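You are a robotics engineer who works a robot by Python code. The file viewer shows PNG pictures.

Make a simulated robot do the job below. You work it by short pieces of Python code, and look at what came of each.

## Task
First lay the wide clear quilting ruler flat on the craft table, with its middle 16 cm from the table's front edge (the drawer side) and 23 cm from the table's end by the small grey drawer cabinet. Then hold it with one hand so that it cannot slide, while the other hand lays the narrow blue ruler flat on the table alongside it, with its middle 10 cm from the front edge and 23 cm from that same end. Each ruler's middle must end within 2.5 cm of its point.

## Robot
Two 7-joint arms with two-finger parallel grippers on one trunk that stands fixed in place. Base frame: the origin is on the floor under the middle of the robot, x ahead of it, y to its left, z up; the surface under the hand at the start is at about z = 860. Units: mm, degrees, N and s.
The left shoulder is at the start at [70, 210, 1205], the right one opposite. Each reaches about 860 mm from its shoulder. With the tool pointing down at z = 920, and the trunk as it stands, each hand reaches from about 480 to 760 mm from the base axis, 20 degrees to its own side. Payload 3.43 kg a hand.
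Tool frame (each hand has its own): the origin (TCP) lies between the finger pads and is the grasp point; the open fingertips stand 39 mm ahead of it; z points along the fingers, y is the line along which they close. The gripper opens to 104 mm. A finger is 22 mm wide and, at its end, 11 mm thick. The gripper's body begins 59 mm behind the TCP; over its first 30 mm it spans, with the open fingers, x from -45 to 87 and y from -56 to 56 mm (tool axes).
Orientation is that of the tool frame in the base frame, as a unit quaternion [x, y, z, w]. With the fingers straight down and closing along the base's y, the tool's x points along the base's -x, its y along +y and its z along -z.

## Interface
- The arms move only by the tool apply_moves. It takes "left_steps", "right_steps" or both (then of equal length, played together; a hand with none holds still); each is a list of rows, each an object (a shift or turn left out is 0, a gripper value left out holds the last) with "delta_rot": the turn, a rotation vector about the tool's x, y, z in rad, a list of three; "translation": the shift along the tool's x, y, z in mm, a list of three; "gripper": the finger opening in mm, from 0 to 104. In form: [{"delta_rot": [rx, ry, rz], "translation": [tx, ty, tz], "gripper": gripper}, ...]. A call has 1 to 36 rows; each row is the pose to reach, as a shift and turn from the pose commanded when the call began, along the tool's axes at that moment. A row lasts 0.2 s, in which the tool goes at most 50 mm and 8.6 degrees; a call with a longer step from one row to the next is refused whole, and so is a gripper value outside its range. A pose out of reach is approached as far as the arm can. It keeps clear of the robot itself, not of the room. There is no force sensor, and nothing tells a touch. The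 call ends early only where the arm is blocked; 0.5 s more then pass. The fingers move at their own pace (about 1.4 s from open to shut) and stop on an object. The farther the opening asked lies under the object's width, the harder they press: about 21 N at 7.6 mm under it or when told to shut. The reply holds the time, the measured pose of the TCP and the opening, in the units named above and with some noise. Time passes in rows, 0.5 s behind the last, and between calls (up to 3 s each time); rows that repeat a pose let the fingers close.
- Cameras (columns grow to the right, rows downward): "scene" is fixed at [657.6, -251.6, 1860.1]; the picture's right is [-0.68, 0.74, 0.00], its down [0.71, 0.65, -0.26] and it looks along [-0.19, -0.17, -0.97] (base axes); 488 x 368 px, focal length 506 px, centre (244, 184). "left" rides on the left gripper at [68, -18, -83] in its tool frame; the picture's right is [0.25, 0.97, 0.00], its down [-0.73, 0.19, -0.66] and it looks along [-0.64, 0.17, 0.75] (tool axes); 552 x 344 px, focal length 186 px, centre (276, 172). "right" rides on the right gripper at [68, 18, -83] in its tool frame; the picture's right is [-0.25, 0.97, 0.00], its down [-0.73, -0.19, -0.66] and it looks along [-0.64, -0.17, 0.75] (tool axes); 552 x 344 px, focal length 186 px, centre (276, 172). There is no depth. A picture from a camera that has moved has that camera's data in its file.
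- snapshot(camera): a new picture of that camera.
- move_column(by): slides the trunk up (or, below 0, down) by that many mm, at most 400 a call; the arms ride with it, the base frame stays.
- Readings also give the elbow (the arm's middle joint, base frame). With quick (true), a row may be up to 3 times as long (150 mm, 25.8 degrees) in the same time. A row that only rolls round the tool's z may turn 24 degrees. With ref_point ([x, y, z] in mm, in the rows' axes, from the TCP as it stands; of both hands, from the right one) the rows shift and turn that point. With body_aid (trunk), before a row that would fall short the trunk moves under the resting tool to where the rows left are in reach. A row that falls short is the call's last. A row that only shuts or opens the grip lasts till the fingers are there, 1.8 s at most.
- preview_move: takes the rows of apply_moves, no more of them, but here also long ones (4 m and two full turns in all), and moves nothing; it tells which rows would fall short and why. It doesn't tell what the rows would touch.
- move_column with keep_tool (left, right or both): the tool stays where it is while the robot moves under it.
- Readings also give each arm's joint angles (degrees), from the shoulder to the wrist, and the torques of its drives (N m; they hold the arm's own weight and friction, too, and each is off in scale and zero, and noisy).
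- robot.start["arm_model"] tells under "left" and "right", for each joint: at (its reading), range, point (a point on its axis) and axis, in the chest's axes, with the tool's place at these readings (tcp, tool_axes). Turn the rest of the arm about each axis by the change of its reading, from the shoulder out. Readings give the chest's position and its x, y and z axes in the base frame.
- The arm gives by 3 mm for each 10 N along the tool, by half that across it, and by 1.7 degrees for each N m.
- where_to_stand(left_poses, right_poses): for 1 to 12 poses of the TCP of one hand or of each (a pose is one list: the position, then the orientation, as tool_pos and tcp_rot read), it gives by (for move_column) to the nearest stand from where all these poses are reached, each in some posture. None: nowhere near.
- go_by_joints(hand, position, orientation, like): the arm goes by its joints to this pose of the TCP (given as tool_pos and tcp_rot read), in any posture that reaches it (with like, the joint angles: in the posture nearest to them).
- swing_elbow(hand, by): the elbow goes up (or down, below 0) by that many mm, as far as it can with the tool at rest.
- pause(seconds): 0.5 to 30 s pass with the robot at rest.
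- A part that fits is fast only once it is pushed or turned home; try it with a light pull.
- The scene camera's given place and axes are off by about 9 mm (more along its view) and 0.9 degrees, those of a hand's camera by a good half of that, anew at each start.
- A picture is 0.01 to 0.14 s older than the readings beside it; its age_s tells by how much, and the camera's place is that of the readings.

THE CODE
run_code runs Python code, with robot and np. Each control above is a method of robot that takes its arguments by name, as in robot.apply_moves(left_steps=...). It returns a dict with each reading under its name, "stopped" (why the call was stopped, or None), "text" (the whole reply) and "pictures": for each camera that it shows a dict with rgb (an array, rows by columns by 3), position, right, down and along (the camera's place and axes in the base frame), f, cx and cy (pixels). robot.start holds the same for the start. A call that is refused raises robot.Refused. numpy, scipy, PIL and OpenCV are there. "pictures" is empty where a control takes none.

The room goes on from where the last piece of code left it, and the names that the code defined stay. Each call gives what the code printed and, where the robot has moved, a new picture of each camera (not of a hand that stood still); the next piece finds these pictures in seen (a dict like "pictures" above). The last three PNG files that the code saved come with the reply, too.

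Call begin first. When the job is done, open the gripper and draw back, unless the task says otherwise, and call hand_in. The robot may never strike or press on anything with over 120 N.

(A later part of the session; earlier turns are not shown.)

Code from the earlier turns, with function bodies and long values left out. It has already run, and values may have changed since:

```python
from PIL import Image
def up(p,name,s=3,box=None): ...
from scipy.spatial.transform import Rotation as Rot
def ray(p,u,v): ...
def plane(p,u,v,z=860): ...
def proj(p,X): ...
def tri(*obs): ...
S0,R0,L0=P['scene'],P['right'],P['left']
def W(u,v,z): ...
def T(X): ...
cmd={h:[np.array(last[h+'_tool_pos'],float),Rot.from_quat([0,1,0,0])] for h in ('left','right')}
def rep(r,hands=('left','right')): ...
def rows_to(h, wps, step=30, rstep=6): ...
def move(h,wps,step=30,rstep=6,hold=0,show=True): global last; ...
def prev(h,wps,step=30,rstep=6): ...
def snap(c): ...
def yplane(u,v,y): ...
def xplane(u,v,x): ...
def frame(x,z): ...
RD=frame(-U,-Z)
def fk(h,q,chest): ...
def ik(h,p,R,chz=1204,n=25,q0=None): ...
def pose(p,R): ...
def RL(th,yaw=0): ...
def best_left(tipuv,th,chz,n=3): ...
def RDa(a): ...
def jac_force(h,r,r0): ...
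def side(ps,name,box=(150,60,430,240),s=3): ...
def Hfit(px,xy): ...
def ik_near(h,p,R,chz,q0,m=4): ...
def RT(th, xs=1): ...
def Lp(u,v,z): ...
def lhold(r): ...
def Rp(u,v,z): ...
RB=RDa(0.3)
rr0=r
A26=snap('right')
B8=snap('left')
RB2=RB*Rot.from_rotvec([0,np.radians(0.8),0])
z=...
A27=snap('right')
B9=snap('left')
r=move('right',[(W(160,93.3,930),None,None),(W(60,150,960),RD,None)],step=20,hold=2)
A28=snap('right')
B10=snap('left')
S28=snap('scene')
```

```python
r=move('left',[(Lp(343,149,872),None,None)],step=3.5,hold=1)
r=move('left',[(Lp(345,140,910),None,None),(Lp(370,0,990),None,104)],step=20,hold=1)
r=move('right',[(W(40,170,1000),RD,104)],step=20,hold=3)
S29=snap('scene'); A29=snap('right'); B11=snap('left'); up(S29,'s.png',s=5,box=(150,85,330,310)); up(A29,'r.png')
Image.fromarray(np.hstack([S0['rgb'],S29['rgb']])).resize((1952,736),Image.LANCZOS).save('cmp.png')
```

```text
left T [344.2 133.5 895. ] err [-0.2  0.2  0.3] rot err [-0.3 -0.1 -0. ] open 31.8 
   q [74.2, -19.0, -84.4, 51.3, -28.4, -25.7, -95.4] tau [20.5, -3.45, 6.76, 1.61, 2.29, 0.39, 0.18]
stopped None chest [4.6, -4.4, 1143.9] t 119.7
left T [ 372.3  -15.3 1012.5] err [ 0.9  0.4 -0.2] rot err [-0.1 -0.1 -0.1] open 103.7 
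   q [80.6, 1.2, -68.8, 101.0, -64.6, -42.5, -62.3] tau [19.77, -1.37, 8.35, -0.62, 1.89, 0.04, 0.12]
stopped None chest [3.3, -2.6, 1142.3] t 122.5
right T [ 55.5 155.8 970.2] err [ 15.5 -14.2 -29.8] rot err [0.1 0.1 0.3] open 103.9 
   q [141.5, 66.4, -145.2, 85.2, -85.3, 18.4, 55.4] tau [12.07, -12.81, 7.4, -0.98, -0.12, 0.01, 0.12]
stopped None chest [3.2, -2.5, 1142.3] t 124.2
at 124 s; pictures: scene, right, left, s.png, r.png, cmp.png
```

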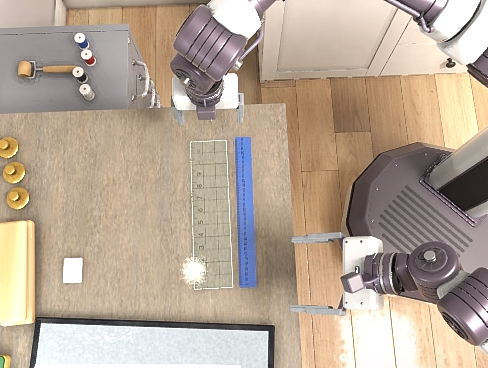

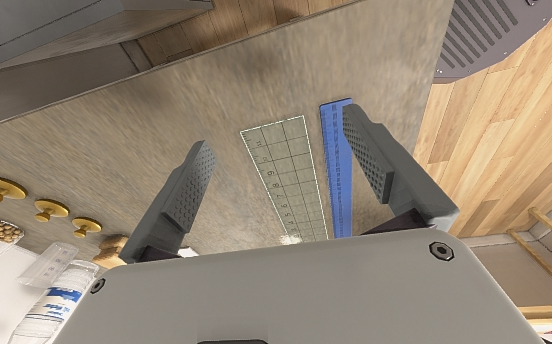

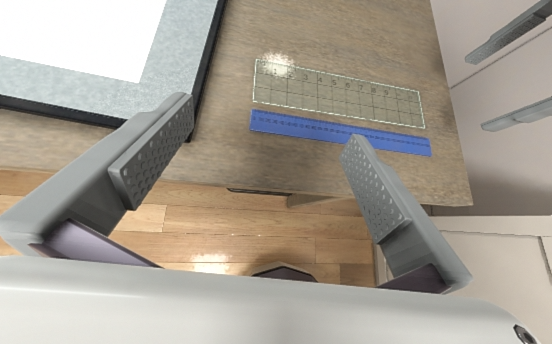

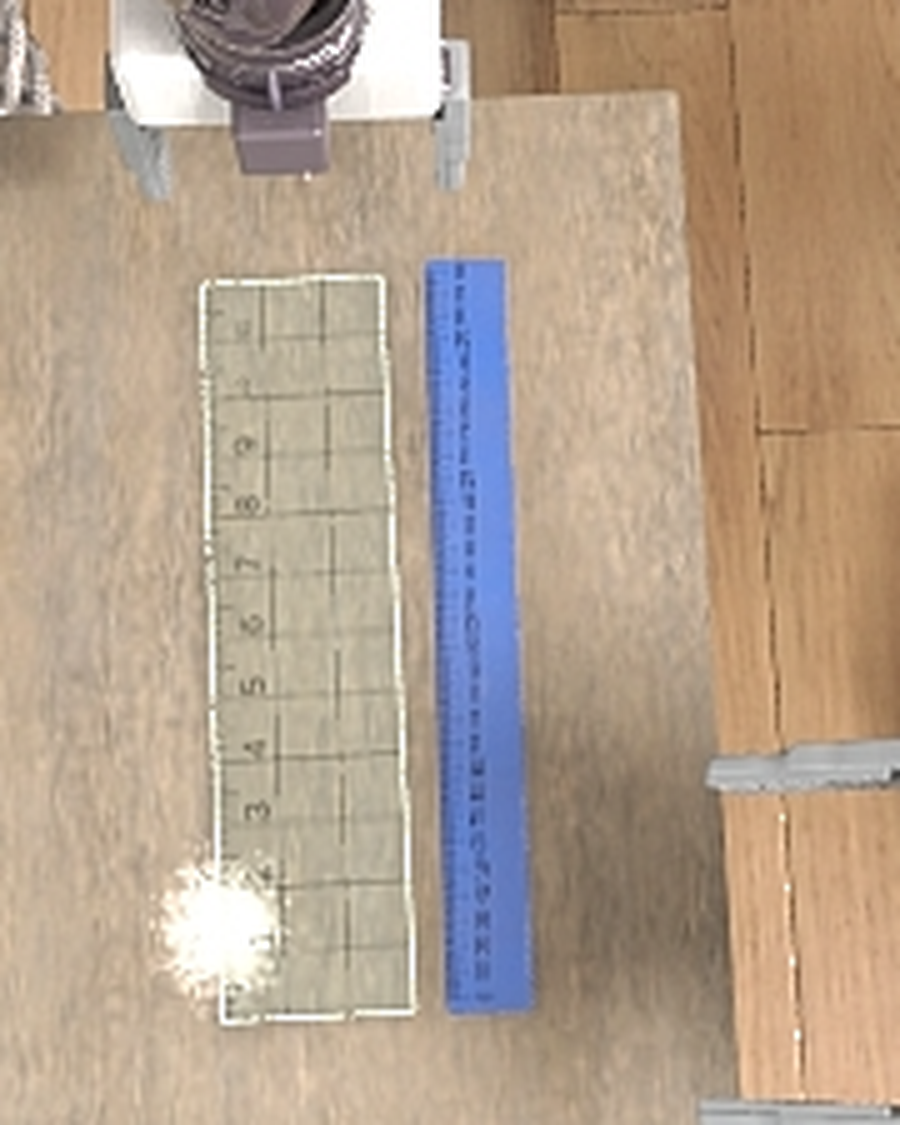

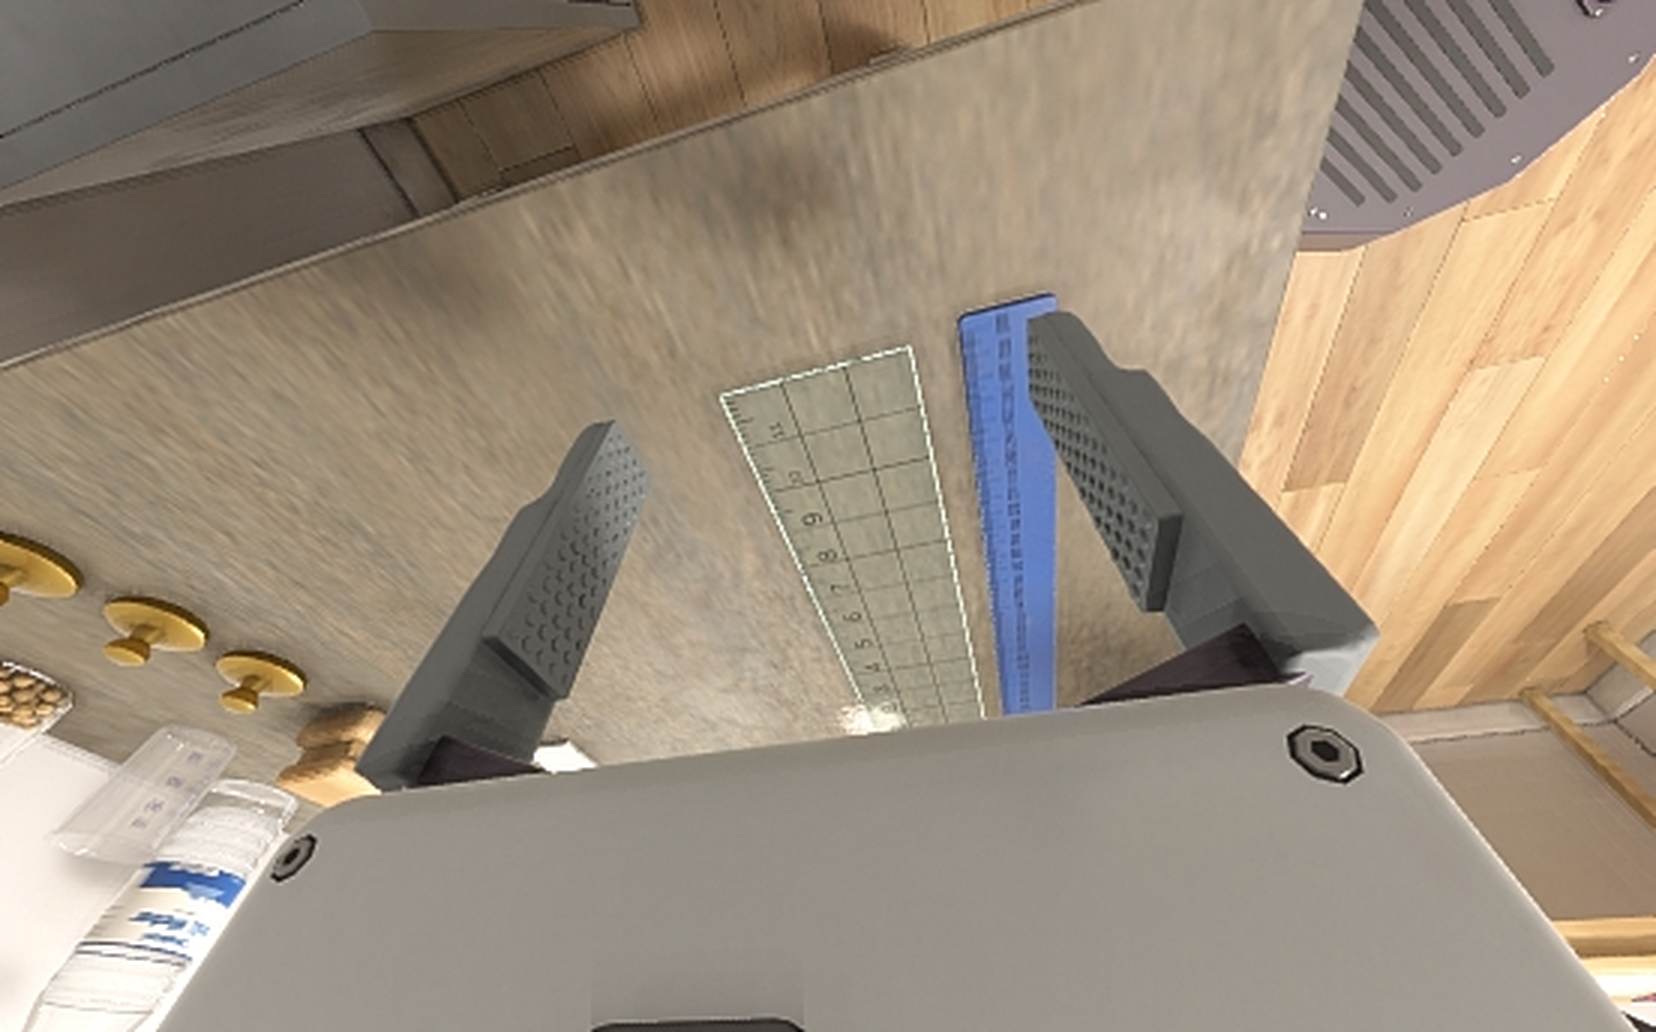

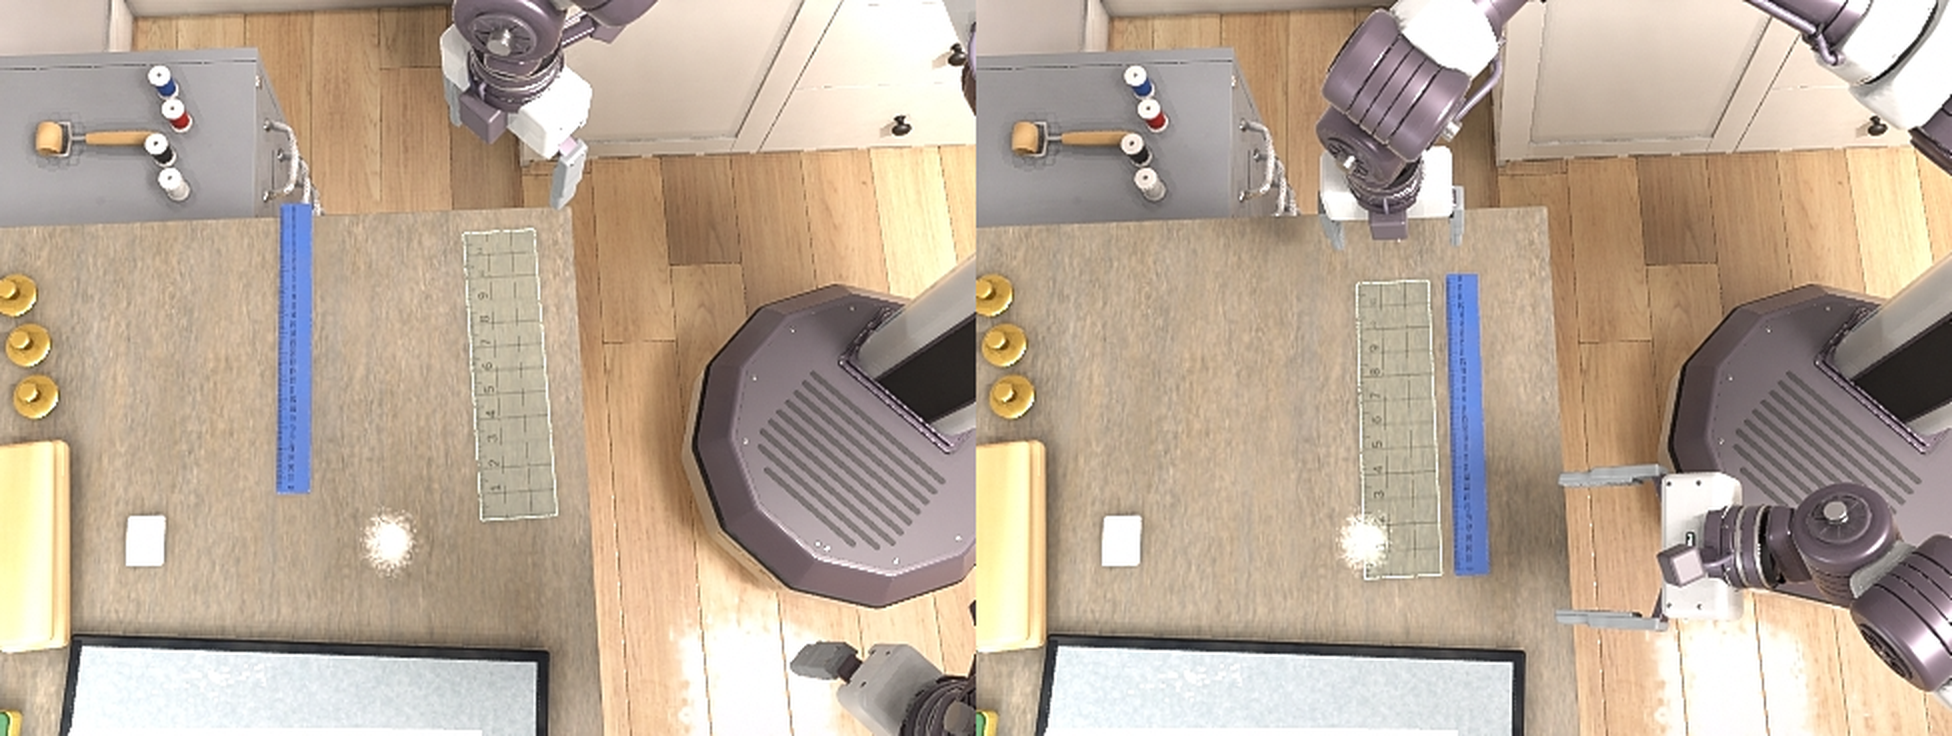

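```python
r=robot.move_column(by=100); print(r['stopped'],T(r['left_tool_pos']),T(r['right_tool_pos']))
px=lambda x,y:(150+x/5,85+y/5)
P3=lambda q,z=861:plane(S29,*px(*q),z)
c=P3((678,91)); fe=P3((741,1090)); ee=P3((0,116))
u_=(fe-c)/np.linalg.norm(fe-c); v_=(ee-c)/np.linalg.norm(ee-c); print('edge angle',np.degrees(np.arccos(u_@v_)))
for n,qs in (('clear',[(202,281),(383,275),(415,1014),(222,1023)]),('blue',[(425,261),(504,260),(536,1012),(449,1014)])):
    X=np.array([P3(q,863) for q in qs]); m=X.mean(0)-c; m[2]=0
    print(n,'from front',np.linalg.norm(np.cross(m,u_)).round(1),'from end',np.linalg.norm(np.cross(m,v_)).round(1),'size',np.linalg.norm(X[0]-X[3]).round(1),np.linalg.norm(X[0]-X[1]).round(1))
```

```text
None [ 372.5  -13.5 1110.1] [  55.3  157.1 1068.9]
edge angle 89.85673006624852
clear from front 163.9 from end 230.5 size 304.0 75.6
blue from front 94.2 from end 228.3 size 309.2 33.1
at 126 s; pictures: scene, right, left
```

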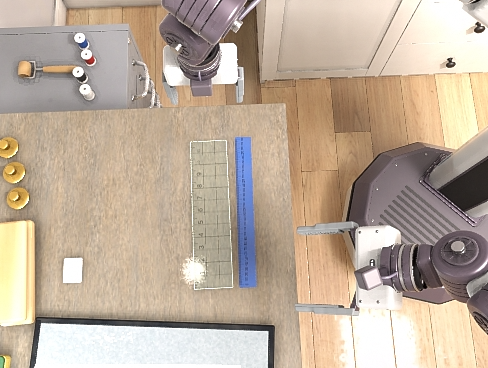

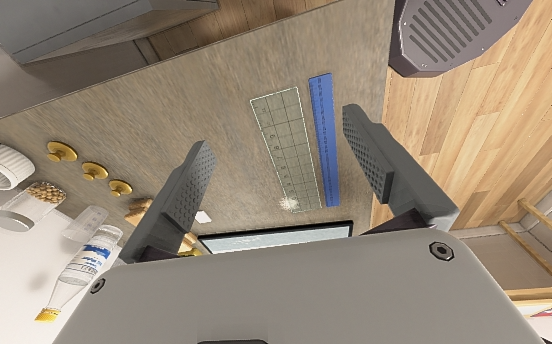

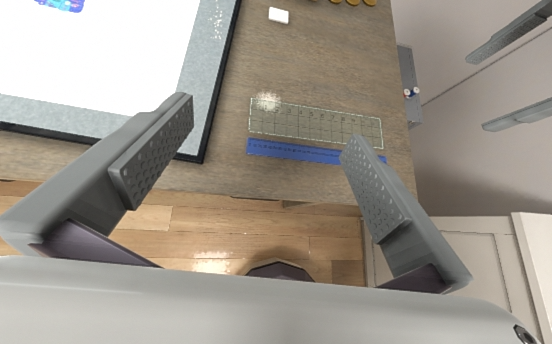

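Request:
hand_in()

```text
Handed in.
```

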